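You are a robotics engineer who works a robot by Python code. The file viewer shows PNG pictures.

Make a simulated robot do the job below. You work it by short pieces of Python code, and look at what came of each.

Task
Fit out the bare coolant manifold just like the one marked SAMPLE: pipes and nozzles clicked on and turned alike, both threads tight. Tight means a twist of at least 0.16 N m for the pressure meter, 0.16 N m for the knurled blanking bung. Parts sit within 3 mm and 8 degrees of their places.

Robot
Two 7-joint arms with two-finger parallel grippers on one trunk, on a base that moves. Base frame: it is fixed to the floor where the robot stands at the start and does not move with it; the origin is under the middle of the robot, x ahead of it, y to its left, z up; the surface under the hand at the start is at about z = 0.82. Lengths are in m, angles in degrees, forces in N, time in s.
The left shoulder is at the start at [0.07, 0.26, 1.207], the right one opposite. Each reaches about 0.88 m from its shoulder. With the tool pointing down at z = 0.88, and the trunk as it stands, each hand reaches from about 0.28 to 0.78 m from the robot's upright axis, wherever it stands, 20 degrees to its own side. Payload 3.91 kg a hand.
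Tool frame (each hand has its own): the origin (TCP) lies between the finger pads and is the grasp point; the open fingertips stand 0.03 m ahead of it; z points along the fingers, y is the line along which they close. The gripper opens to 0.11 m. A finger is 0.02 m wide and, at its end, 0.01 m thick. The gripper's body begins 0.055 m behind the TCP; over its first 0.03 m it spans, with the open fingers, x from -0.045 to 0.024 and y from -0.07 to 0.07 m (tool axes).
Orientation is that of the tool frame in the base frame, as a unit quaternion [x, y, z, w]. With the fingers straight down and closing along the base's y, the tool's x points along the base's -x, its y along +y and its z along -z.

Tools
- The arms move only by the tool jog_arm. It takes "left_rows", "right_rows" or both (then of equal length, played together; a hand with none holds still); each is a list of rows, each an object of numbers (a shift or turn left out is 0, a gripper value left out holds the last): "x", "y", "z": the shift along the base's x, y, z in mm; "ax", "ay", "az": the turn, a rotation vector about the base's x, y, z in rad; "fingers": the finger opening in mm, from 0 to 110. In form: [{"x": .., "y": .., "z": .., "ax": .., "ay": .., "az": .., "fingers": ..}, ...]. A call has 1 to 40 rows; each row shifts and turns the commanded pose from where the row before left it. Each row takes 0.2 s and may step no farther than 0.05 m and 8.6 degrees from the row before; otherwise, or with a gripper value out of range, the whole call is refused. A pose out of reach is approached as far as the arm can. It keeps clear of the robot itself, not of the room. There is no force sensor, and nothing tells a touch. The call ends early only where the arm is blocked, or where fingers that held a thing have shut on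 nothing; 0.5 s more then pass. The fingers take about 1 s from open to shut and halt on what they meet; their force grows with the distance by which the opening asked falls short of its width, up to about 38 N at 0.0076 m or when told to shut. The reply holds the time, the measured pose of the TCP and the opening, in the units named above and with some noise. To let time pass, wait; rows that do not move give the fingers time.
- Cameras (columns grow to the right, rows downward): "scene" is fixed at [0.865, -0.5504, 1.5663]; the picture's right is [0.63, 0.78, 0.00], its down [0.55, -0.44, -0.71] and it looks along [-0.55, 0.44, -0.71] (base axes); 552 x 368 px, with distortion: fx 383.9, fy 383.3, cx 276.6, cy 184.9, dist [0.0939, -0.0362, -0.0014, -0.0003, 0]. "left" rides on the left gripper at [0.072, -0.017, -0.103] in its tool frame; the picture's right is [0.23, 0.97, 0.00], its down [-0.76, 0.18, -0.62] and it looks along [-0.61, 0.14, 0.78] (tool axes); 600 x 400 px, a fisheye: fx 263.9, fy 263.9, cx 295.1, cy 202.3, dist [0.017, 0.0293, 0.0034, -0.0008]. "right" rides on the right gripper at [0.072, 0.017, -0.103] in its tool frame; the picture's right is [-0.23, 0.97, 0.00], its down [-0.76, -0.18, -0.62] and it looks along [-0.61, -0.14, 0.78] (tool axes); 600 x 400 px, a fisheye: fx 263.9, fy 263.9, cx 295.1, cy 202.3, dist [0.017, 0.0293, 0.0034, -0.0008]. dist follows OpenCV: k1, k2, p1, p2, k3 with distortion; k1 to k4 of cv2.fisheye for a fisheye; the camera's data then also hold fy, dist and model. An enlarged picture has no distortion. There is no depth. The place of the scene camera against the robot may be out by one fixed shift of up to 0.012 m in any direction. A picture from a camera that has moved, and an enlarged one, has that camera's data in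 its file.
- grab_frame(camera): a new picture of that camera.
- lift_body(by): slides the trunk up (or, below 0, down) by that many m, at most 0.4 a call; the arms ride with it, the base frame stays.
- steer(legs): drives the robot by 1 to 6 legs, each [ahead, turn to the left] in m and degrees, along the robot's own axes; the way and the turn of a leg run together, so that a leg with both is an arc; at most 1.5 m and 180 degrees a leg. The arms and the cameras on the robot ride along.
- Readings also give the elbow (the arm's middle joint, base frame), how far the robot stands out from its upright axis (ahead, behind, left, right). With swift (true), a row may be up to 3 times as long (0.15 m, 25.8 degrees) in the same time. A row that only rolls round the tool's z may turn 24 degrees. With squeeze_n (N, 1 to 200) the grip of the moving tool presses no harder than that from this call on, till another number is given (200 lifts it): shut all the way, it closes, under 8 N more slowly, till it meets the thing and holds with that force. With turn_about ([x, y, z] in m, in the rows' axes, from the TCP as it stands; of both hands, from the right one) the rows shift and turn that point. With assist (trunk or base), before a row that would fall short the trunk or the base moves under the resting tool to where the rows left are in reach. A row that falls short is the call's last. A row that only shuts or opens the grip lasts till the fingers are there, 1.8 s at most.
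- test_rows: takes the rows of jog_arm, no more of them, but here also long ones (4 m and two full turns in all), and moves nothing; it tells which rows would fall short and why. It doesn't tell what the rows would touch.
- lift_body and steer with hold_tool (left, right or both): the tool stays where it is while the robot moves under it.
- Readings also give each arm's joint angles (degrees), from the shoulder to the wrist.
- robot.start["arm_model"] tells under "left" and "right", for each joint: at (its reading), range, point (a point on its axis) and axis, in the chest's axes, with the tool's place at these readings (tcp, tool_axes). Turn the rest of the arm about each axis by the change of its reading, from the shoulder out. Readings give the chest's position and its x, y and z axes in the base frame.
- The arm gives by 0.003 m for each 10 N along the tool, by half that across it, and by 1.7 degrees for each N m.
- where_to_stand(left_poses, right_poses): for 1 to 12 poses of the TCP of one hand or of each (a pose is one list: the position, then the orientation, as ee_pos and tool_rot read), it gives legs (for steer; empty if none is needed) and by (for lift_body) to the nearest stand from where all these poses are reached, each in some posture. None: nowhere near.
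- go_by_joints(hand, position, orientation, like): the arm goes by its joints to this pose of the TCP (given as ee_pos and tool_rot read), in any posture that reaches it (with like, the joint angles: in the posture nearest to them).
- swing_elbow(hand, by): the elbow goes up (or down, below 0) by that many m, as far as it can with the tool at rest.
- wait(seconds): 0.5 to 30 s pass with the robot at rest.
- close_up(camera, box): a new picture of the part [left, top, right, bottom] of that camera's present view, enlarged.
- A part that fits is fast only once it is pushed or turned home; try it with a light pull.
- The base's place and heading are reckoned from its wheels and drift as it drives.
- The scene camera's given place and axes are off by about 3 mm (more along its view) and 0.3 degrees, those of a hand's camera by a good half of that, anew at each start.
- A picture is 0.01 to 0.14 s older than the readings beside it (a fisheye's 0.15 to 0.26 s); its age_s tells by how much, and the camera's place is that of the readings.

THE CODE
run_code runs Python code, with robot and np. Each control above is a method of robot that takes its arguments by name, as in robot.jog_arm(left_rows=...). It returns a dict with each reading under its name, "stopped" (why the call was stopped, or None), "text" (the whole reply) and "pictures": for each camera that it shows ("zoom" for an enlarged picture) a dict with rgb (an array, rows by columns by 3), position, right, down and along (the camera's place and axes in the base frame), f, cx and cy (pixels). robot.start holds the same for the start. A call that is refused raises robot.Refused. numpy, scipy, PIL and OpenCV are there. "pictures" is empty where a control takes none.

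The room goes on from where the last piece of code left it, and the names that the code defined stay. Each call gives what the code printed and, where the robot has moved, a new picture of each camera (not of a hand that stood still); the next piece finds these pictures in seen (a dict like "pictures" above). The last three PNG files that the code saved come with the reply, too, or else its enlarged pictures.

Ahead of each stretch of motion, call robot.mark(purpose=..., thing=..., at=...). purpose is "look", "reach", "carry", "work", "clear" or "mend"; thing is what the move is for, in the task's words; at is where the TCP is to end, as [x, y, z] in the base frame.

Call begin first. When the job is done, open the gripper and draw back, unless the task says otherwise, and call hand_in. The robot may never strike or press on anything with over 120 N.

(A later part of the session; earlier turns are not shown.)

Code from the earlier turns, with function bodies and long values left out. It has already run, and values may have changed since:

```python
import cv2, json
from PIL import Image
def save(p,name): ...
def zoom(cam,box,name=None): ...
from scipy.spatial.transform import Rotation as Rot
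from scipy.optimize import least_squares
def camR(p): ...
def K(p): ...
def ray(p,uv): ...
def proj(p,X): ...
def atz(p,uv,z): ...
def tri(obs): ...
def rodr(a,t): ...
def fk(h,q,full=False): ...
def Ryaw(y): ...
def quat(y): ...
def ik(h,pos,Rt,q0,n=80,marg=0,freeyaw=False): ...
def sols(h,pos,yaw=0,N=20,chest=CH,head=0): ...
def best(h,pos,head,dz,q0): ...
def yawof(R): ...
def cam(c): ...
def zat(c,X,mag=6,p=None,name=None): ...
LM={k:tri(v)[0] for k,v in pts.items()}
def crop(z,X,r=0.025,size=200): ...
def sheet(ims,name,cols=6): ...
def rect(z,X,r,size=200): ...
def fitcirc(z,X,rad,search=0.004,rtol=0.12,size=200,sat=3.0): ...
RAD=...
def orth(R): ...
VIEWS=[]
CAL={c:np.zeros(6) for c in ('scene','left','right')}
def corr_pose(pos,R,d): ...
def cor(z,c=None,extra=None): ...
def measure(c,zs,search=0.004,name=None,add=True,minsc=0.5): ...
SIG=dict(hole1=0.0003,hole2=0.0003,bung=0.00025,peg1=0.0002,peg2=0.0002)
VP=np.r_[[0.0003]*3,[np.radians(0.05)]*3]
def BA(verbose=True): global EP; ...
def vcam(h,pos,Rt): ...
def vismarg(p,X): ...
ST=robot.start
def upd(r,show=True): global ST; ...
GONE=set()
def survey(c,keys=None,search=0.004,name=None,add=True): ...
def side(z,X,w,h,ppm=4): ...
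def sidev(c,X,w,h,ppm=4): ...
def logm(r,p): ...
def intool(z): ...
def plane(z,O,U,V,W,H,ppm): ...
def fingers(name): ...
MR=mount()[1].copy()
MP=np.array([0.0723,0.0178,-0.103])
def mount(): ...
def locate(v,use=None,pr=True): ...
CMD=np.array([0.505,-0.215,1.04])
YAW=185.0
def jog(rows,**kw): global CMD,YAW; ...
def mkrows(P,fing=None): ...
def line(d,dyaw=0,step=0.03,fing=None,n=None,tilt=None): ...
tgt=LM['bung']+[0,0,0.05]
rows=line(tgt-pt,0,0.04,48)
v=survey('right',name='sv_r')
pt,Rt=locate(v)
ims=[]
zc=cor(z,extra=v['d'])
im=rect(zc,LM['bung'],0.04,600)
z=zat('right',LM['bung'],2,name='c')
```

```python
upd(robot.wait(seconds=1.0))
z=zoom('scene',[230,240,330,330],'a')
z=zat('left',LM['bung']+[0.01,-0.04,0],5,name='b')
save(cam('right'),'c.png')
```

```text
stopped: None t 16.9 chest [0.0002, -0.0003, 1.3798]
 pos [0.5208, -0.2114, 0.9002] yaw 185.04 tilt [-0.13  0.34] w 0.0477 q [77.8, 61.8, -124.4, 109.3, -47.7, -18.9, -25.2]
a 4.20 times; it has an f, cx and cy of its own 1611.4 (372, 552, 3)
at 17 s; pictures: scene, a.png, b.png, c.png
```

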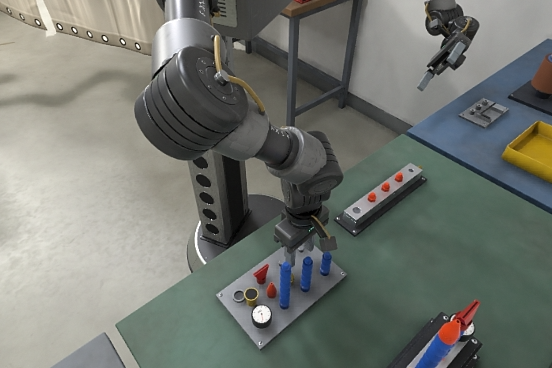

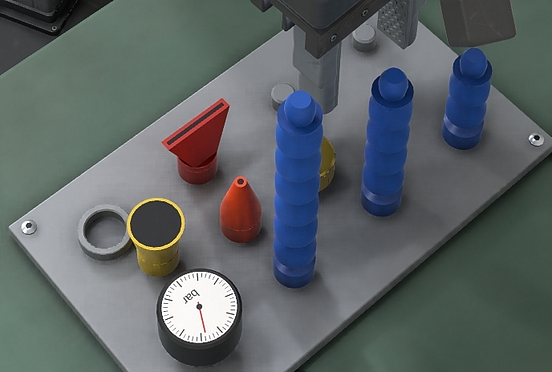

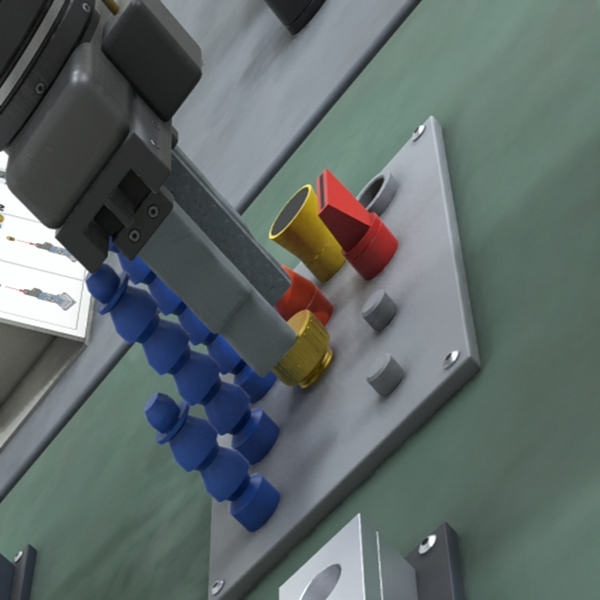

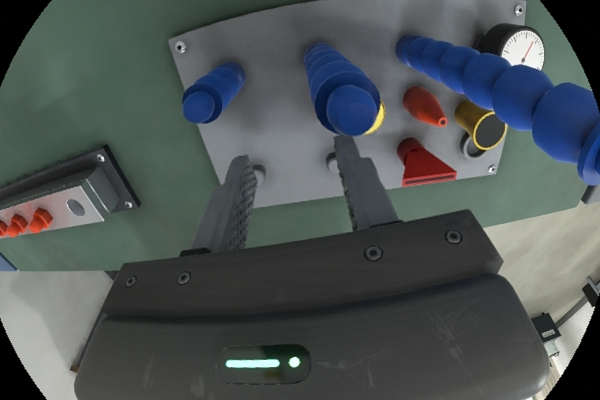

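```python
LM['bung0']=LM['bung'].copy();SIG['bung0']=SIG['bung']
for vv in VIEWS:
    if 'bung' in vv['obs']: vv['obs']['bung0']=vv['obs'].pop('bung')
GONE.add('bung')
v=survey('right');vl=survey('left',add=False);BA(False);pt,Rt=locate(v);locate(vl)
G=np.array([0.532,-0.252,LM['bung0'][2]]);ims=[];ZB={}
for c,e in (('left',vl['d']),('right',v['d']),('scene',None)):
    zc=cor(zat(c,G,6 if c!='right' else 4),extra=e);ZB[c]=zc
    im=rect(zc,G,0.025,400)
    for a in range(-20,21,10):
        for b in range(-20,21,10): cv2.drawMarker(im,(200+a*8,200+b*8),(0,255,0),0,6)
    ims.append(im)
sheet(ims,'s1.png')
Image.fromarray(side(ZB['left'],np.r_[G[:2],0.845],0.06,0.05,10)).save('s2.png')
```

```text
cost 33.4 EP [-0.0004  0.0016 -0.0004]
scene [-2.68 -7.36 -5.05] [-0.318  0.06  -0.348] sd [1.13 0.98 1.38]
left [-1.02 -1.46  0.42] [-0.059 -0.161 -0.087] sd [0.82 0.84 0.99]
right [ 0.18  0.22 -0.28] [-0.046 -0.061 -0.016] sd [0.53 0.69 0.73]
loc {'screwA': 0.03, 'screwC': 0.03, 'screwD': 0.04, 'meter': 0.07, 'cone': 0.0, 'flare': 0.04, 'short': 0.03, 'mid': 0.04, 'hole1': 0.04, 'n1': 0.05, 'n2': 0.02, 'mA': 0.02, 'mB': 0.02} d [-0.27 -0.31  0.63] [ 0.05  0.   -0.04]
 tool by camera [ 0.5191 -0.2105  0.901 ] yaw 185.17 tilt [-0.18  0.2 ] minus reading [-1.68  0.87  0.84] minus cmd [-1.3   0.97  1.05]
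loc {'screwB': 0.1, 'flare': 0.12, 'short': 0.15, 'hole2': 0.05, 'n1': 0.12, 'n2': 0.05, 'n3': 0.02, 'mA': 0.01, 'mC': 0.07, 'mD': 0.08} d [-0.38  0.98 -0.26] [ 0.1  -0.    0.05]
at 17 s; pictures: s1.png, s2.png
```

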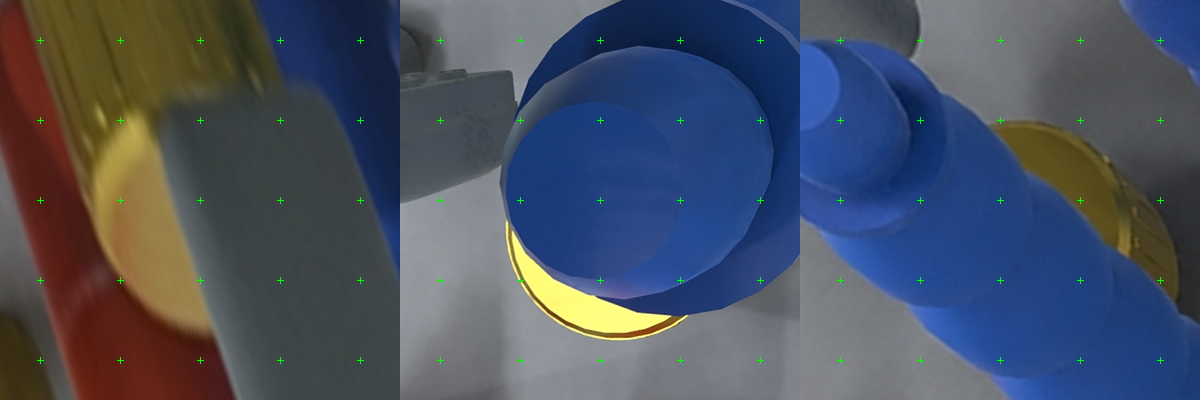

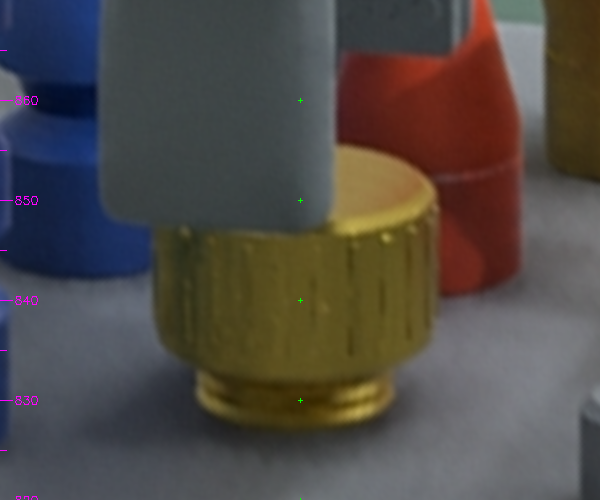

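```python
G2=G+[0.00175,-0.0035,0]
for c in ('right','scene'): print(fitcirc(ZB[c],G2,0.013,search=0.0008,rtol=0.01)[:3])
LM['bung']=G2.copy();GONE.discard('bung')
def ux(y): return Ryaw(y)[:,0]
grasp=LM['bung']-0.005*ux(182.5)+[0,0,0.017]
robot.mark(purpose='reach',thing='knurled blanking bung',at=grasp.tolist())
tgt=grasp+[-0.001,0,0.021]
jog(line(tgt-pt,182.5-185.17,0.02,38))
v=survey('right',name='sv_r');pt,Rt=locate(v);print(tgt)
zat('left',[0.545,-0.26,0.93],4,name='b')
zat('scene',[0.545,-0.27,0.94],4,name='a')
for rows,kw in (([dict(az=-0.35)]*3,dict(turn_about=[0.005,0,0])),([dict(az=-0.35,x=1.)]*3,{}),([dict(az=-0.35,z=-0.2)]*3,{})):
    try: print(robot.test_rows(right_rows=rows,**kw)['text'])
    except Exception as e: print(e)
```

```text
(array([ 0.5338, -0.2558,  0.8506]), np.float64(0.012839203924213305), np.float32(0.3440028))
(array([ 0.5342, -0.2557,  0.8506]), np.float64(0.012724737684612556), np.float32(0.20543227))
stopped: None t 18.2 chest [0.0002, -0.0002, 1.3793]
 pos [0.5299, -0.2566, 0.8866] yaw 182.52 tilt [-0.35  0.11] w 0.0383 q [73.3, 67.3, -121.0, 104.9, -45.8, -16.7, -32.0]
 cmd [ 0.5291 -0.2567  0.8876] 182.3
 ! ["right joints allow a turn about the tool's z of: [210.0, -140.0]"]
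loc {'screwB': 0.01, 'screwC': 0.05, 'screwD': 0.04, 'meter': 0.04, 'bung': 0.3, 'short': 0.02, 'mid': 0.06, 'peg2': 0.01, 'hole1': 0.24, 'n1': 0.05, 'mA': 0.03, 'mB': 0.06} d [-0.01  1.11  0.08] [ 0.1   0.01 -0.03]
 tool by camera [ 0.5283 -0.2564  0.8885] yaw 182.64 tilt [-0.33  0.05] minus reading [-1.57  0.23  1.93] minus cmd [-0.73  0.31  0.93]
[ 0.5278 -0.2557  0.8886]
every row is in reach
every row is in reach
every row is in reach
at 18 s; pictures: scene, right, sv_r.png, b.png, a.png
```

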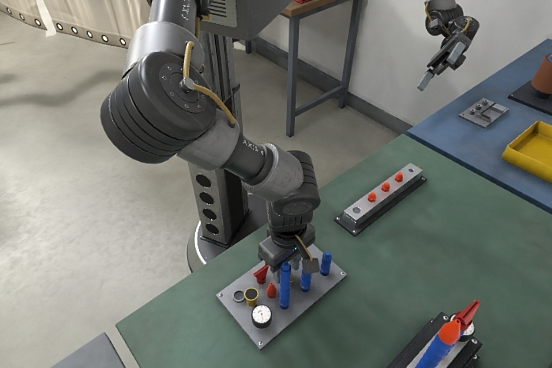

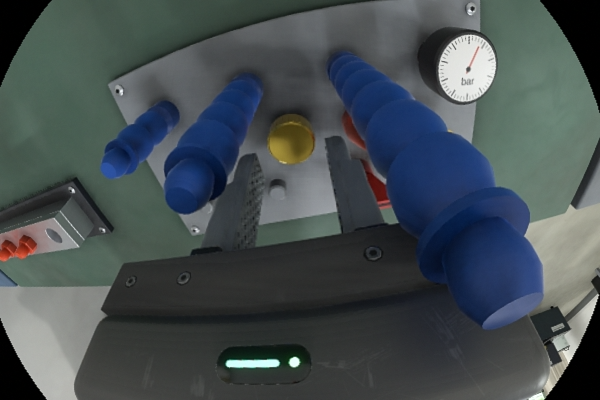

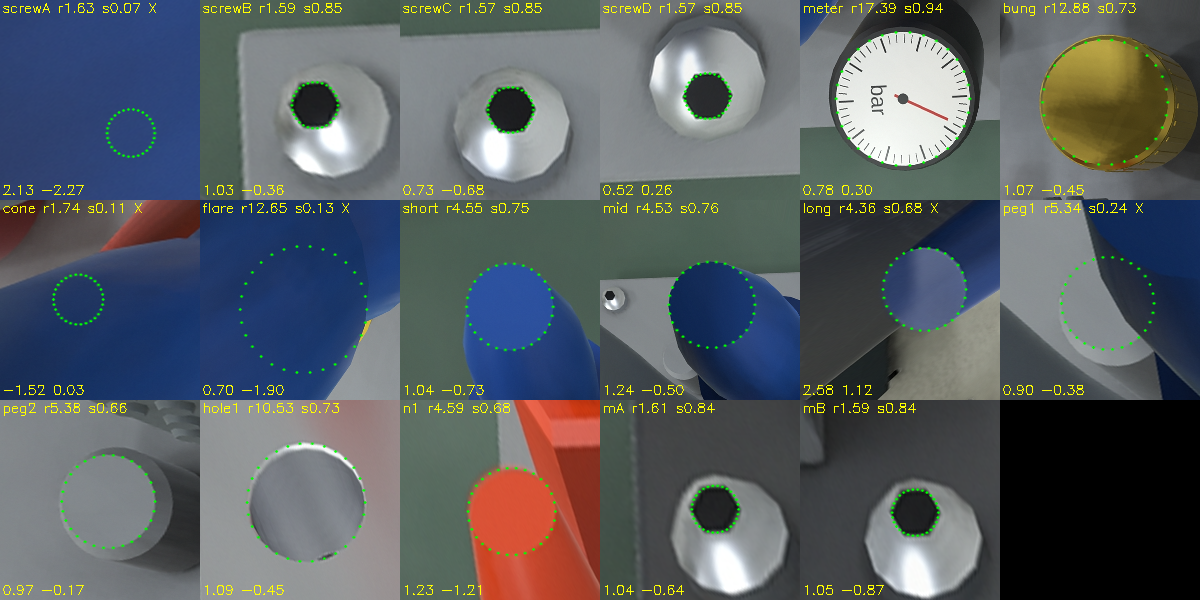

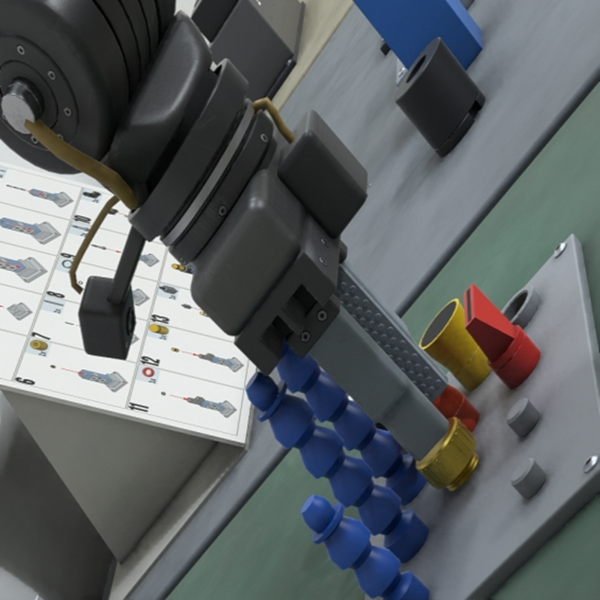

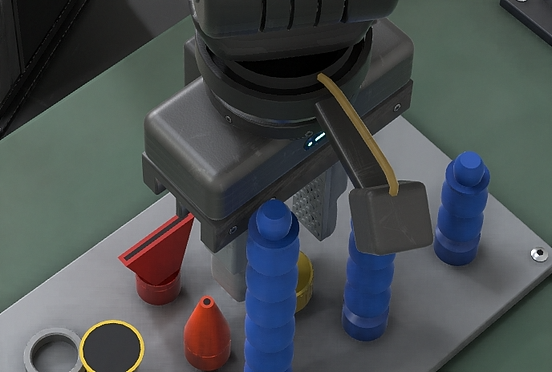

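```python
def toolnow(v):
    return v['tool']
def seenat(v,k,z):
    pos,R=corr_pose(v['pos'],v['R'],CAL[v['cam']]+v['d']);d=R@v['obs'][k];return pos+d*(z-pos[2])/d[2]
print(seenat(v,'bung',LM['bung0'][2]));LM['bung']=seenat(v,'bung',LM['bung0'][2]);v['obs'].pop('bung')
grasp=LM['bung']-0.0047*ux(182.5)+[0,0,0.017]
rows=line(grasp-pt,0,0.012,38,tilt=[0,np.radians(-0.2)])+[dict(),dict(fingers=0)]
jog(rows,squeeze_n=30)
GONE.add('bung')
def held(k,zt,x0=0,y0=0,name=None,search=0.003,rtol=0.04):
    # centre of a held part's top circle in the tool frame
    p=cor(cam('right'),'right');Rt=camR(p)@MR.T;X=p['position']+Rt@(np.array([x0,y0,zt])-MP)
    z=intool(zat('right',X,min(6,0.7*0.13/(RAD[k]*1.2+0.005)),p))
    P,r,sc,vis=fitcirc(z,np.array([x0,y0,zt]),RAD[k],search=search,rtol=rtol,size=400)
    if name: Image.fromarray(vis).save(name+'.png')
    print('held',k,(P*1000).round(2),'r %.2f sc %.2f'%(r*1000,sc),'by size',((MP+(P-MP)*RAD[k]/r)*1000).round(2));return P
v=survey('right');pt,Rt=locate(v)
hb=held('bung',pt[2]-LM['bung'][2],0.005,name='h')
Image.fromarray(sidev('left',np.r_[LM['bung'][:2],0.85],0.08,0.06,8)[0]).save('s1.png')
```

```text
[ 0.5339 -0.2558  0.8506]
stopped: None t 20.1 chest [-0.0, -0.0003, 1.3793]
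 pos [0.5297, -0.2559, 0.8668] yaw 182.64 tilt [-0.11 -0.12] w 0.027 q [70.3, 65.3, -121.1, 101.9, -42.8, -17.2, -33.0]
 cmd [ 0.5299 -0.2563  0.8667] 182.3
 ! ["right joints allow a turn about the tool's z of: [210.0, -140.0]"]
loc {'screwC': 0.03, 'screwD': 0.01, 'meter': 0.04, 'short': 0.02, 'mid': 0.03, 'peg2': 0.03, 'hole1': 0.23, 'n1': 0.04, 'mA': 0.05, 'mB': 0.04} d [-0.03 -0.13 -0.21] [0.03 0.05 0.08]
 tool by camera [ 0.5285 -0.2555  0.8677] yaw 182.71 tilt [ 0.04 -0.22] minus reading [-1.18  0.37  0.93] minus cmd [-1.41  0.77  1.02]
held bung [ 5.44 -0.23 17.09] r 12.93 sc 0.74 by size [ 5.1  -0.32 17.69]
at 20 s; pictures: scene, right, h.png, s1.png
```

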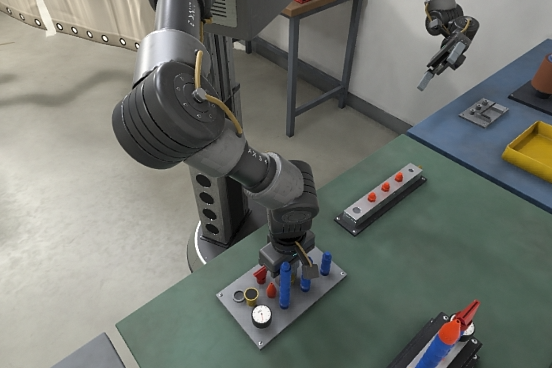

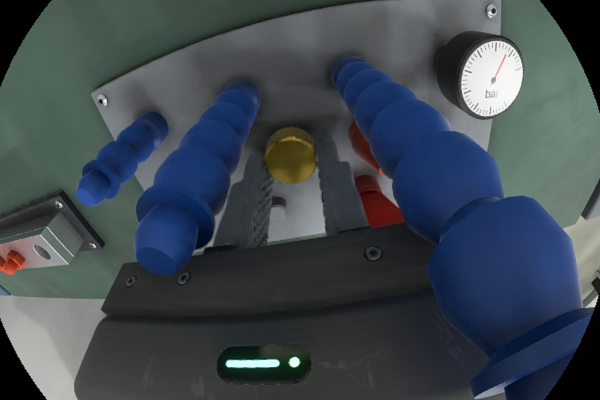

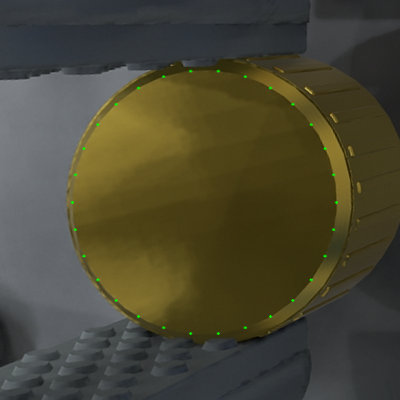

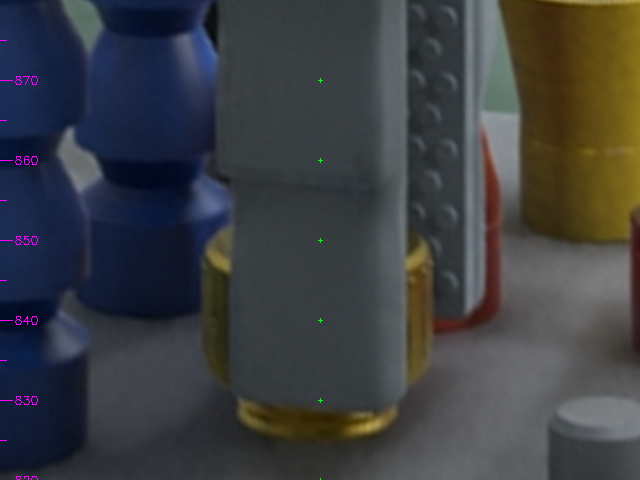

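```python
def path(wps,step=0.04,ystep=8.3,fing=None,blend=0.03,ease=0.6):
    # wps: [x,y,z,yaw] corners, rounded
    W=np.array(wps,float);pts=[W[0]]
    for i in range(1,len(W)-1):
        a,b,c=W[i-1],W[i],W[i+1];la=np.linalg.norm((b-a)[:3]);lc=np.linalg.norm((c-b)[:3])
        p=b+(a-b)*min(0.5,blend/max(la,1e-6));q=b+(c-b)*min(0.5,blend/max(lc,1e-6))
        for t in np.linspace(0,1,12): pts.append((1-t)**2*p+2*t*(1-t)*b+t*t*q)
    pts.append(W[-1]);pts=np.array(pts);d=np.diff(pts,axis=0)
    cost=np.r_[0,np.cumsum(np.maximum(np.linalg.norm(d[:,:3],axis=1)/step,abs(d[:,3])/ystep)+1e-9)]
    n=int(np.ceil(cost[-1]+1.8));w=np.ones(n)
    if n>=4: w[0]=0.45;w[1]=0.85;w[-2]=0.7;w[-1]=0.3
    s=np.r_[0,np.cumsum(w)]/w.sum()*cost[-1]
    P=np.stack([np.interp(s,cost,pts[:,j]) for j in range(4)],1);path.P=P
    return mkrows(P,fing)
def go(rows,**kw):
    t=robot.test_rows(right_rows=rows)['text']
    if 'every row' not in t: print('NOT MOVED',t);raise RuntimeError(t)
    return jog(rows,**kw)
y0=yawof(Rt)%360;y1=340.
tip=hb+[0,0,0.0218]
end=LM['hole1']+[0,0,0.010]-Ryaw(y1)@tip
rows=path([np.r_[pt,y0],np.r_[pt+[-0.003,0,0.03],y0],[0.512,-0.25,0.955,y0],np.r_[end[:2],0.95,y1],np.r_[end,y1]],blend=0.02)
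print(len(rows),path.P.round(3))
robot.mark(purpose='carry',thing='knurled blanking bung',at=(end-[0,0,0.01]).tolist())
go(rows)
v=survey('right',name='sv_r');pt,Rt=locate(v)
hb=held('bung',hb[2],0.005)
print('tip - hole',(pt+Rt@(hb+[0,0,0.0218])-LM['hole1'])*1000)
sheet([sidev(c,LM['hole1']+[0,0,0.01],0.07,0.07,8)[0] for c in ('left','scene')],'s1.png')
```

```text
24 [[  0.529  -0.256   0.868 182.713]
 [  0.527  -0.256   0.885 182.713]
 [  0.521  -0.254   0.917 182.713]
 [  0.513  -0.246   0.95  185.682]
 [  0.512  -0.233   0.955 193.668]
 [  0.511  -0.221   0.954 201.653]
 [  0.511  -0.209   0.954 209.639]
 [  0.51   -0.196   0.954 217.625]
 [  0.51   -0.184   0.954 225.611]
 [  0.51   -0.172   0.953 233.597]
 [  0.509  -0.16    0.953 241.582]
 [  0.509  -0.147   0.953 249.568]
 [  0.509  -0.135   0.953 257.554]
 [  0.508  -0.123   0.952 265.54 ]
 [  0.508  -0.111   0.952 273.526]
 [  0.508  -0.098   0.952 281.511]
 [  0.507  -0.086   0.952 289.497]
 [  0.507  -0.074   0.951 297.483]
 [  0.507  -0.062   0.951 305.469]
 [  0.506  -0.049   0.951 313.455]
 [  0.506  -0.037   0.951 321.44 ]
 [  0.506  -0.025   0.95  329.426]
 [  0.505  -0.013   0.944 337.412]
 [  0.505  -0.009   0.92  340.   ]
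 [  0.505  -0.009   0.909 340.   ]]
stopped: None t 25.4 chest [-0.0, -0.0005, 1.3798]
 pos [0.5075, -0.0075, 0.907] yaw 339.61 tilt [-0.07  0.25] w 0.0269 q [81.7, 30.4, -124.3, 103.0, -53.4, -15.1, -151.9]
 cmd [ 0.5065 -0.0094  0.9079] 339.6
 ! ["right joints allow a turn about the tool's z of: [330.0, -20.0]"]
loc {'screwA': 0.08, 'screwB': 0.03, 'flare': 0.07, 'peg2': 0.04, 'n1': 0.06, 'n2': 0.05, 'mA': 0.05} d [ 2.4   0.05 -0.32] [-0.06  0.11 -0.07]
 tool by camera [ 0.5058 -0.0074  0.9083] yaw 339.83 tilt [-0.04  0.06] minus reading [-1.74  0.11  1.25] minus cmd [-0.71  2.03  0.35]
held bung [ 5.44 -0.23 17.09] r 12.94 sc 0.82 by size [ 5.12 -0.31 17.66]
tip - hole [0.6839 1.3178 9.3288]
at 25 s; pictures: scene, right, sv_r.png, s1.png
```

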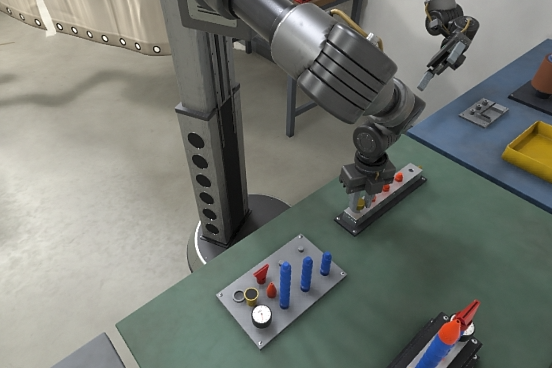

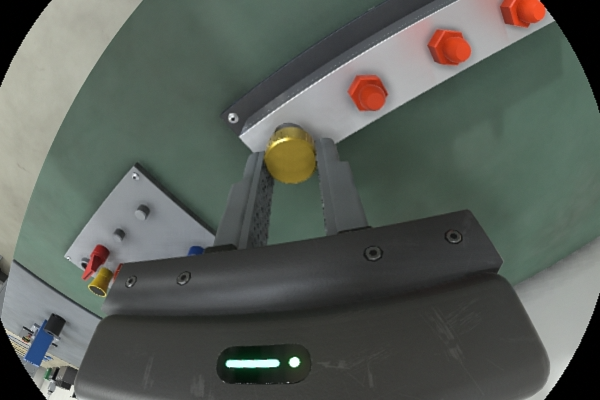

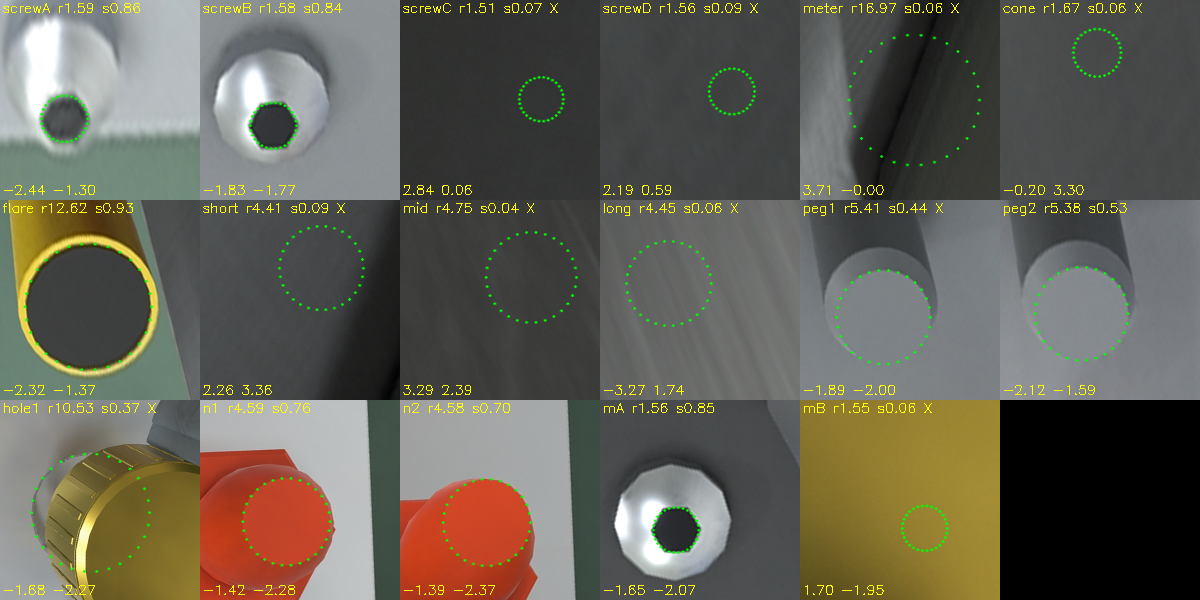

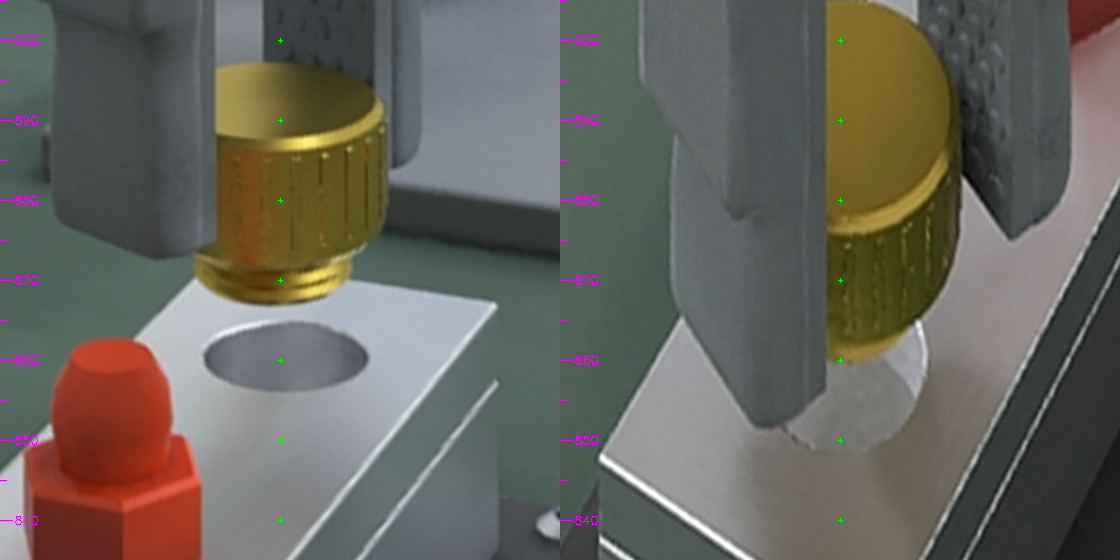

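```python
MK=['screwA','screwB','screwC','screwD','mA','mB','mC','mD','n1','n2','n3','peg1','peg2','flare','cone','meter']
def look(name=None,add=True,pr=True):
    global v,pt,Rt
    v=survey('right',[k for k in MK if k not in GONE],name=name,add=add);pt,Rt=locate(v,pr=pr)
LEX=np.zeros(6)
def lookl():
    global LEX
    vl=survey('left',[k for k in MK if k not in GONE],search=0.005,add=False);locate(vl,pr=False);LEX=vl['d']
def sidev(c,X,w,h,ppm=4):
    e=LEX if c=='left' else (v['d'] if c=='right' else None)
    p=cor(cam(c),c,e);d=np.linalg.norm(np.array(X)-p['position'])
    z=cor(zat(c,X,min(6,(1.3 if c!='scene' else 0.8)*d/max(w,h)),p),c,e);return side(z,X,w,h,ppm),z
def sides(X,w=0.07,h=0.07,ppm=8,name='s1',cams=('left','scene')):
    lookl();sheet([sidev(c,X,w,h,ppm)[0] for c in cams],name+'.png')
BA(False);pt,Rt=locate(v)
def fixholes():
    a=(LM['n3']-LM['n1'])/2;c=(LM['n1']+LM['n2']+LM['n3'])/3
    return np.r_[(c-2*a)[:2],LM['hole1'][2]],np.r_[(c+2*a)[:2],LM['hole2'][2]]
H1,H2=fixholes();print(H1,LM['hole1'],H2,LM['hole2'])
e=H1+[0,0,0.001]-(pt+Rt@(hb+[0,0,0.0218]))
jog(line(e,0,0.006)+[dict(),dict()])
look();print('tip - hole',(pt+Rt@(hb+[0,0,0.0218])-H1)*1000)
sides(H1+[0,0,0.01])
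```

```text
cost 39.4 EP [-0.0003  0.0009 -0.0006]
scene [-3.27 -7.   -5.29] [-0.316  0.045 -0.352] sd [0.99 0.87 1.29]
left [-0.75 -1.91  0.35] [-0.069 -0.153 -0.098] sd [0.78 0.79 0.94]
right [ 0.9   0.34 -0.15] [-0.035 -0.035 -0.031] sd [0.38 0.56 0.67]
loc {'screwA': 0.07, 'screwB': 0.02, 'flare': 0.05, 'peg2': 0.03, 'n1': 0.05, 'n2': 0.04, 'mA': 0.02} d [ 0.9   0.03 -0.14] [-0.05  0.07 -0.08]
 tool by camera [ 0.5055 -0.0082  0.908 ] yaw 339.83 tilt [-0.07  0.06] minus reading [-2.   -0.69  1.04] minus cmd [-0.97  1.24  0.14]
[ 0.4996 -0.0078  0.8599] [ 0.4996 -0.0078  0.8599] [0.4904 0.2117 0.8599] [0.4903 0.2117 0.8599]
stopped: None t 26.2 chest [0.0015, 0.001, 1.3805]
 pos [0.5059, -0.0093, 0.8995] yaw 339.49 tilt [-0.07  0.25] w 0.0269 q [80.6, 30.4, -124.5, 102.0, -52.5, -15.5, -152.7]
 cmd [ 0.5058 -0.0107  0.8997] 339.6
 ! ["right joints allow a turn about the tool's z of: [330.0, -20.0]"]
loc {'screwA': 0.05, 'screwB': 0.02, 'mA': 0.03, 'n1': 0.08, 'n2': 0.02, 'peg2': 0.03, 'flare': 0.03} d [-1.08 -1.49 -0.05] [ 0.05  0.06 -0.02]
 tool by camera [ 0.5047 -0.0094  0.8993] yaw 339.75 tilt [-0.1  0.1] minus reading [-1.16 -0.12 -0.24] minus cmd [-1.04  1.31 -0.39]
tip - hole [-0.0912  0.1082  0.478 ]
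at 26 s; pictures: scene, right, s1.png
```

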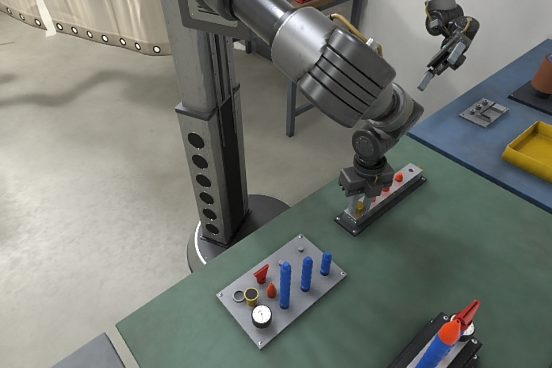

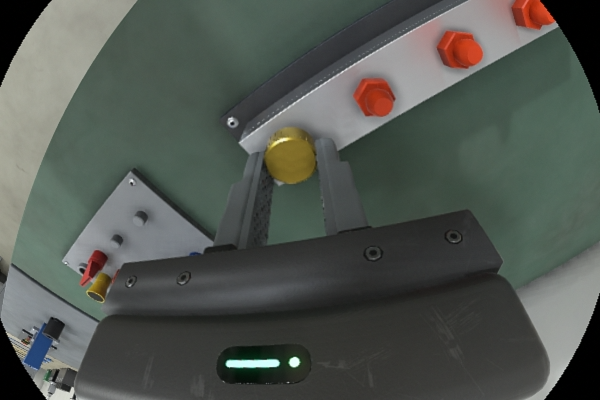

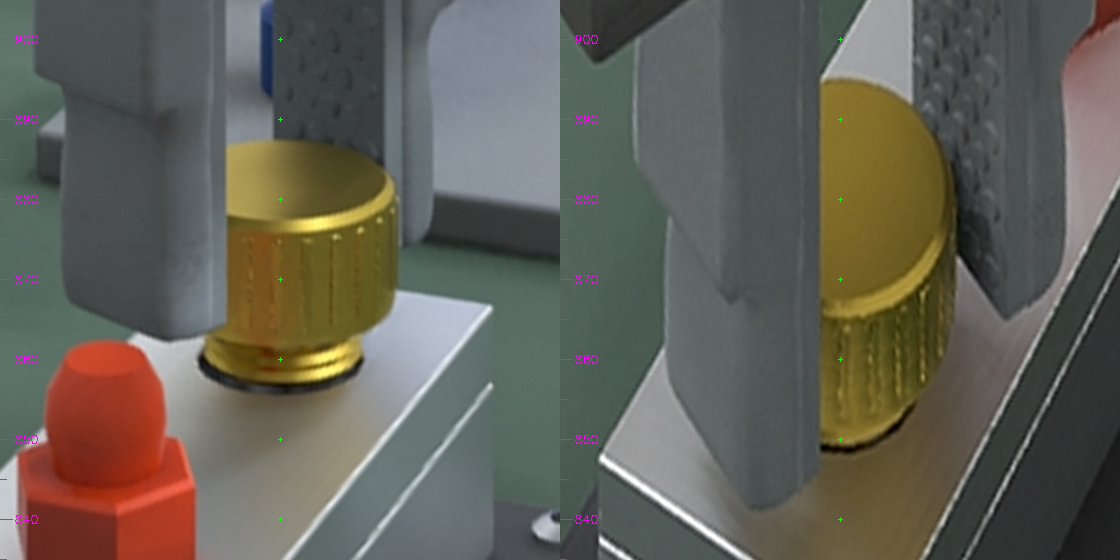

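```python
robot.mark(purpose='work',thing='knurled blanking bung',at=(H1+[0,0,0.033]).tolist())
jog([dict(x=0.2,z=-1.5),dict(z=-1.5),dict()])
look(add=False);h2=held('bung',hb[2],0.005);print('tip - hole',(pt+Rt@(hb+[0,0,0.0218])-H1)*1000)
def spin(deg,dz=0,per=20,fing=None):
    n=max(1,int(np.ceil(abs(deg)/per+0.9)));w=np.ones(n)
    if n>=3: w[0]=0.55;w[-1]=0.55
    w/=w.sum();rows=[dict(az=float(np.radians(deg)*a),z=float(dz*a)) for a in w]
    if fing is not None:
        for r_ in rows: r_['fingers']=fing
    return rows
ta=(Rt@np.r_[hb[:2],0]).tolist()
try: jog(spin(-100,-0.5,16),turn_about=ta)
except robot.Refused as e:
    print('refused',e);jog(spin(-100,-0.5,8.4),turn_about=ta)
look(add=False);h2=held('bung',hb[2],0.005);print('tip - hole',(pt+Rt@(hb+[0,0,0.0218])-H1)*1000)
sides(H1+[0,0,0.01])
```

```text
stopped: None t 26.9 chest [0.0003, 0.0006, 1.3804]
 pos [0.5059, -0.0093, 0.8995] yaw 339.49 tilt [-0.07  0.25] w 0.0269 q [80.5, 30.3, -124.5, 101.7, -52.5, -15.4, -152.9]
 cmd [ 0.506  -0.0107  0.8967] 339.6
 ! ["right joints allow a turn about the tool's z of: [330.0, -20.0]"]
loc {'screwA': 0.05, 'screwB': 0.05, 'mA': 0.05, 'n1': 0.06, 'n2': 0.01, 'peg2': 0.05, 'flare': 0.03} d [-1.09 -1.42  0.01] [ 0.07  0.06 -0.02]
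 tool by camera [ 0.5047 -0.0094  0.8992] yaw 339.75 tilt [-0.09  0.12] minus reading [-1.18 -0.14 -0.25] minus cmd [-1.26  1.29  2.59]
held bung [ 5.58 -0.16 17.09] r 12.90 sc 0.83 by size [ 5.07 -0.3  18.  ]
tip - hole [-0.1049  0.107   0.4617]
stopped: None t 29.0 chest [-0.001, 0.0011, 1.3804]
 pos [0.4984, -0.0121, 0.8985] yaw 240.41 tilt [0.14 0.21] w 0.0269 q [72.3, 34.3, -110.1, 102.4, -63.1, -20.6, -56.5]
 cmd [ 0.506  -0.0107  0.8962] 239.6
 ! ["right joints allow a turn about the tool's z of: [230.0, -120.0]"]
loc {'screwC': 0.05, 'screwD': 0.04, 'mB': 0.02, 'n1': 0.04, 'n2': 0.03} d [-1.67 -0.16 -0.62] [-0.05  0.21 -0.22]
 tool by camera [ 0.4973 -0.0126  0.8989] yaw 240.76 tilt [0.1  0.06] minus reading [-1.09 -0.5   0.36] minus cmd [-8.67 -1.88  2.71]
held bung [ 5.57 -0.18 17.09] r 12.91 sc 0.77 by size [ 5.09 -0.31 17.95]
tip - hole [0.2557 0.0867 0.0722]
at 29 s; pictures: scene, right, s1.png
```

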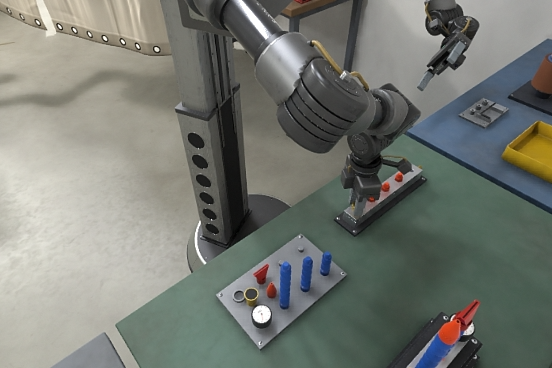

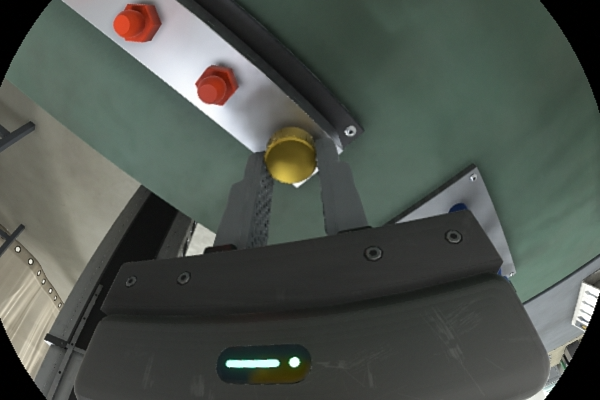

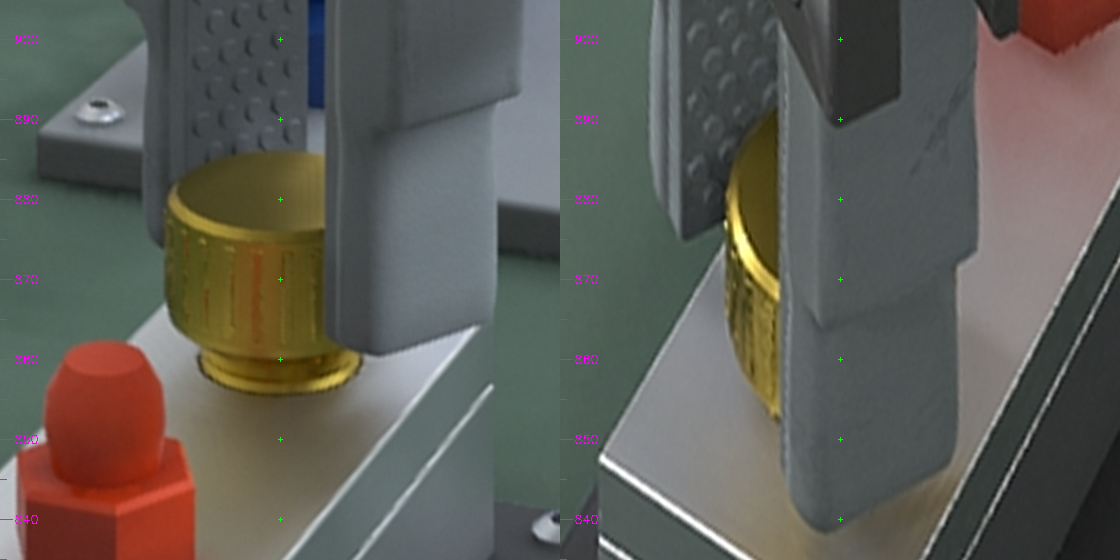

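```python
def Rz(d): return Rot.from_euler('z',d,degrees=True).as_matrix()
CMD=CMD+np.array(ta)-Rz(-100)@ta
ta=(Rt@np.r_[hb[:2],0]).tolist()
jog(spin(-220,-0.9,20)+[dict()],turn_about=ta);CMD=CMD+np.array(ta)-Rz(-220)@ta
look(add=False);h2=held('bung',hb[2],0.005);print('tip - hole',(pt+Rt@(hb+[0,0,0.0218])-H1)*1000)
sides(H1+[0,0,0.01])
```

```text
stopped: None t 31.8 chest [-0.0008, 0.0006, 1.3807]
 pos [0.5063, -0.0062, 0.8963] yaw 20.15 tilt [-0.13  0.09] w 0.0269 q [63.5, 34.9, -94.1, 98.3, -73.3, -23.9, 158.4]
 cmd [ 0.4983 -0.0139  0.8953] 19.6
 ! ["right joints allow a turn about the tool's z of: [10.0, -340.0]"]
loc {'mA': 1.96, 'mB': 0.55, 'n1': 2.78} d [ 0.04 -0.5   1.15] [-0.26  0.25 -0.85]
 tool by camera [ 0.5059 -0.0048  0.8965] yaw 21.22 tilt [ 0.15 -0.19] minus reading [-0.43  1.43  0.17] minus cmd [0.15 2.1  1.22]
held bung [ 5.57 -0.18 17.09] r 12.91 sc 0.85 by size [ 5.08 -0.31 17.96]
tip - hole [ 1.3952  0.7081 -2.333 ]
at 32 s; pictures: scene, right, s1.png
```

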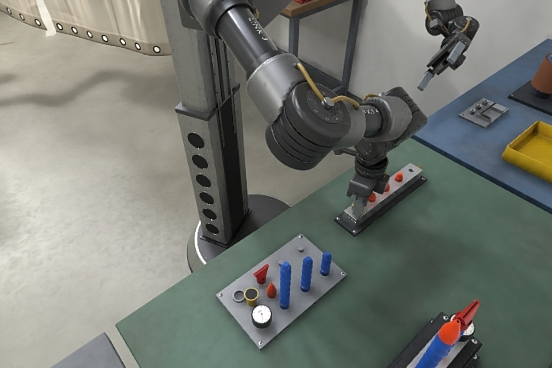

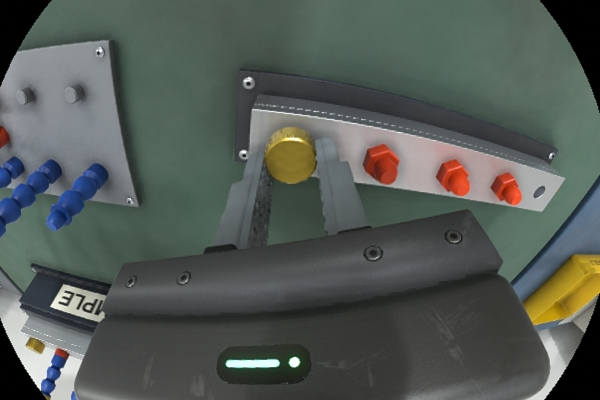

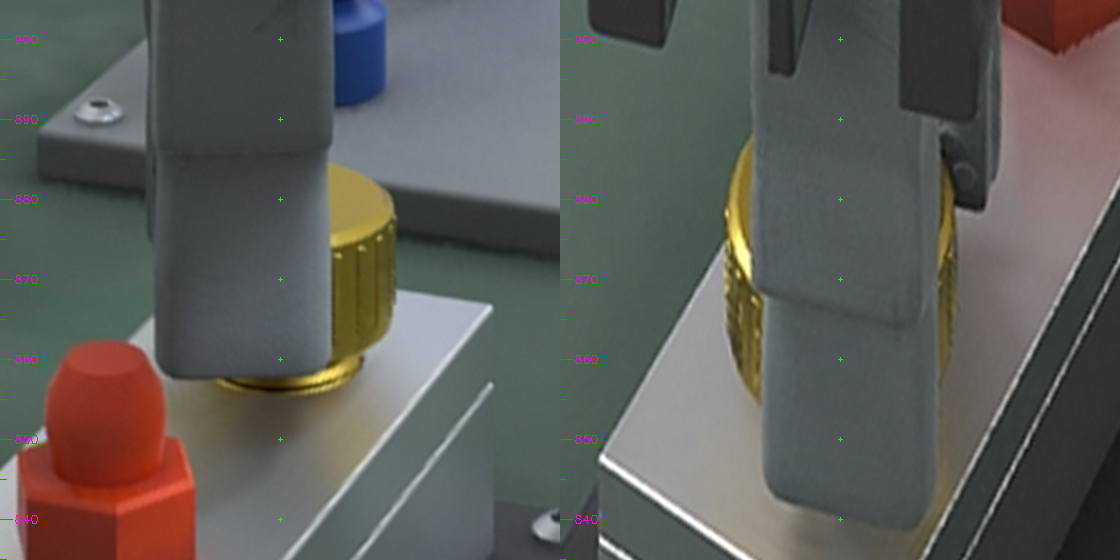

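```python
sh=Ryaw(20.2)@np.r_[hb[:2],0]*1000
rows=[dict(fingers=38)]+spin(320,0,23)
for i in (1,2,3): rows[i].update(x=sh[0]/3,y=sh[1]/3,z=0.5)
jog(rows+[dict(),dict()])
look()
def parttop(k,XY,z0):
    # height of a round top known to be centred on XY, from the right camera
    z=cor(zat('right',np.r_[XY[:2],z0],3.5),'right',v['d']);P,r,sc,vis=fitcirc(z,np.r_[XY[:2],z0],RAD[k],search=0.003,rtol=0.04,size=400)
    o=z['position'];d=P-o;t=((XY[:2]-o[:2])@d[:2])/(d[:2]@d[:2]);Q=o+t*d
    print('top of',k,'z %.4f'%Q[2],'side miss',((Q-XY)[:2]*1000).round(2),'sc %.2f r %.2f'%(sc,r*t*1000));return Q
Q=parttop('bung',H1,0.8795);print('above the bar',(Q[2]-H1[2])*1000,'axis off',(pt+Rt@[0,0,0.024]-H1)[:2]*1000)
sides(H1+[0,0,0.01])
```

```text
stopped: None t 35.7 chest [-0.0006, -0.0003, 1.3807]
 pos [0.5002, -0.008, 0.8962] yaw 339.85 tilt [0.13 0.09] w 0.0378 q [81.8, 28.7, -128.0, 102.7, -49.9, -15.7, -151.2]
 cmd [ 0.5007 -0.009   0.8968] 339.6
 ! ["right joints allow a turn about the tool's z of: [330.0, -20.0]"]
loc {'screwA': 0.08, 'screwB': 0.05, 'mA': 0.04, 'n1': 0.07, 'n2': 0.04, 'peg2': 0.04, 'flare': 0.12} d [-1.12  0.48 -0.88] [-0.02 -0.02  0.04]
 tool by camera [ 0.4987 -0.0079  0.8965] yaw 340.03 tilt [0.18 0.15] minus reading [-1.53  0.07  0.3 ] minus cmd [-2.02  1.03 -0.25]
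top of bung z 0.8801 side miss [-0.   -0.01] sc 0.84 r 12.93
above the bar 20.149874602374496 axis off [-0.8375 -0.083 ]
at 36 s; pictures: scene, right, s1.png
```

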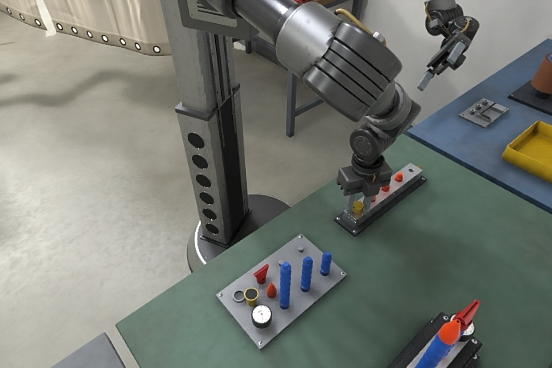

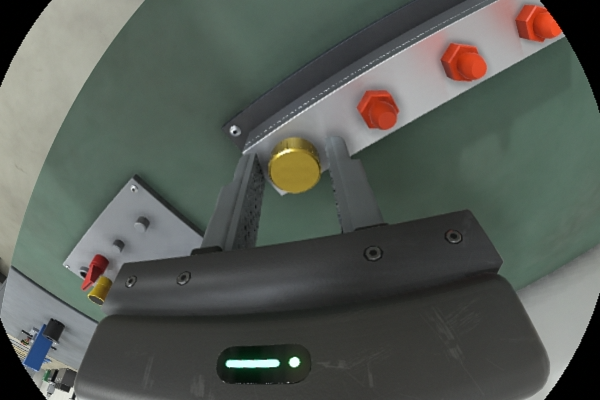

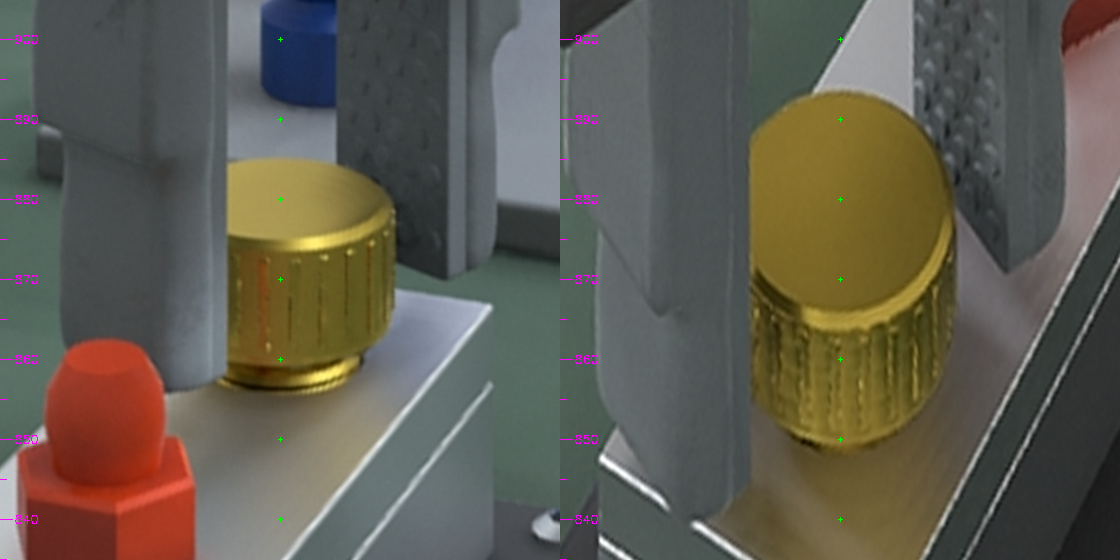

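```python
def stroke(deg,dz,opn,sq,pre=None,back=None):
    rows=([pre] if pre else [])+[dict(fingers=0)]+spin(-deg,-dz,22)
    if back: rows+=[dict(fingers=opn)]+spin(back,0,23)+[dict(),dict()]
    return jog(rows,squeeze_n=sq)
stroke(320,1.6,38,20,dict(x=0.6,y=0.05),320)
look();Q=parttop('bung',H1,0.8785);print('above the bar',(Q[2]-H1[2])*1000,'axis off',(pt+Rt@[0,0,0.024]-H1)[:2]*1000)
sides(H1+[0,0,0.01])
```

```text
stopped: None t 44.1 chest [-0.0007, -0.0005, 1.3806]
 pos [0.5027, -0.0074, 0.8951] yaw 340.08 tilt [ 0.09 -0.13] w 0.0382 q [81.1, 28.9, -126.7, 102.1, -51.0, -15.7, -151.8]
 cmd [ 0.5013 -0.0089  0.8952] 339.6
 ! ["right joints allow a turn about the tool's z of: [330.0, -20.0]"]
loc {'screwA': 0.08, 'screwB': 0.04, 'mA': 0.01, 'n1': 0.05, 'n2': 0.03, 'peg2': 0.04, 'flare': 0.12} d [-0.1  -0.97 -0.16] [-0.01 -0.    0.07]
 tool by camera [ 0.4997 -0.0079  0.8955] yaw 340.12 tilt [ 0.1 -0.1] minus reading [-3.03 -0.45  0.42] minus cmd [-1.62  1.06  0.37]
top of bung z 0.8785 side miss [-0.01 -0.02] sc 0.82 r 12.94
above the bar 18.596611201409317 axis off [ 0.1318 -0.1032]
at 44 s; pictures: scene, s1.png
```

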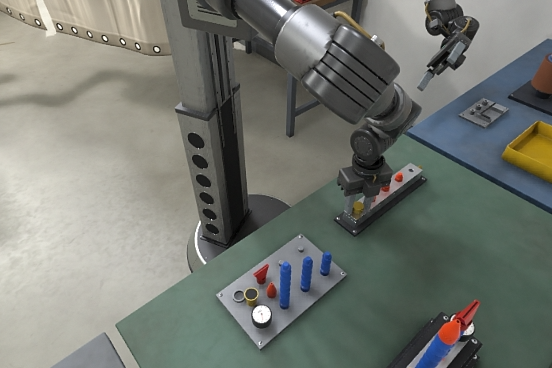

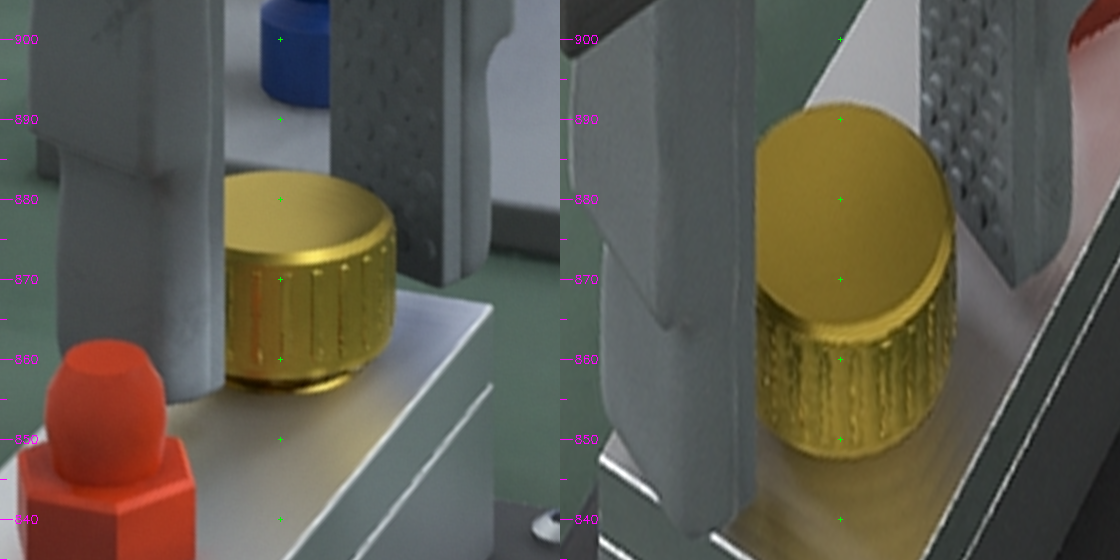

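```python
stroke(320,1.6,38,20,None,320)
look(add=False);Q=parttop('bung',H1,0.877);print('above the bar',(Q[2]-H1[2])*1000,'axis off',(pt+Rt@[0,0,0.024]-H1)[:2]*1000)
sides(H1+[0,0,0.01])
```

```text
stopped: None t 52.1 chest [-0.0007, 0.0001, 1.3811]
 pos [0.5018, -0.0091, 0.8924] yaw 340.19 tilt [-0.19 -0.43] w 0.0378 q [80.3, 29.2, -125.8, 101.6, -51.6, -15.8, -152.5]
 cmd [ 0.5013 -0.0089  0.8936] 339.6
 ! ["right joints allow a turn about the tool's z of: [330.0, -20.0]"]
loc {'screwA': 0.05, 'screwB': 0.04, 'mA': 0.03, 'n1': 0.04, 'n2': 0.02, 'peg2': 0.04, 'flare': 0.04} d [-1.06 -0.49 -1.42] [0.04 0.01 0.  ]
 tool by camera [ 0.4991 -0.0086  0.8931] yaw 340.44 tilt [-0.04 -0.21] minus reading [-2.71  0.51  0.73] minus cmd [-2.21  0.32 -0.42]
top of bung z 0.8769 side miss [0.01 0.02] sc 0.84 r 12.94
above the bar 17.023097856180947 axis off [-0.5152 -0.8901]
at 52 s; pictures: scene, s1.png
```

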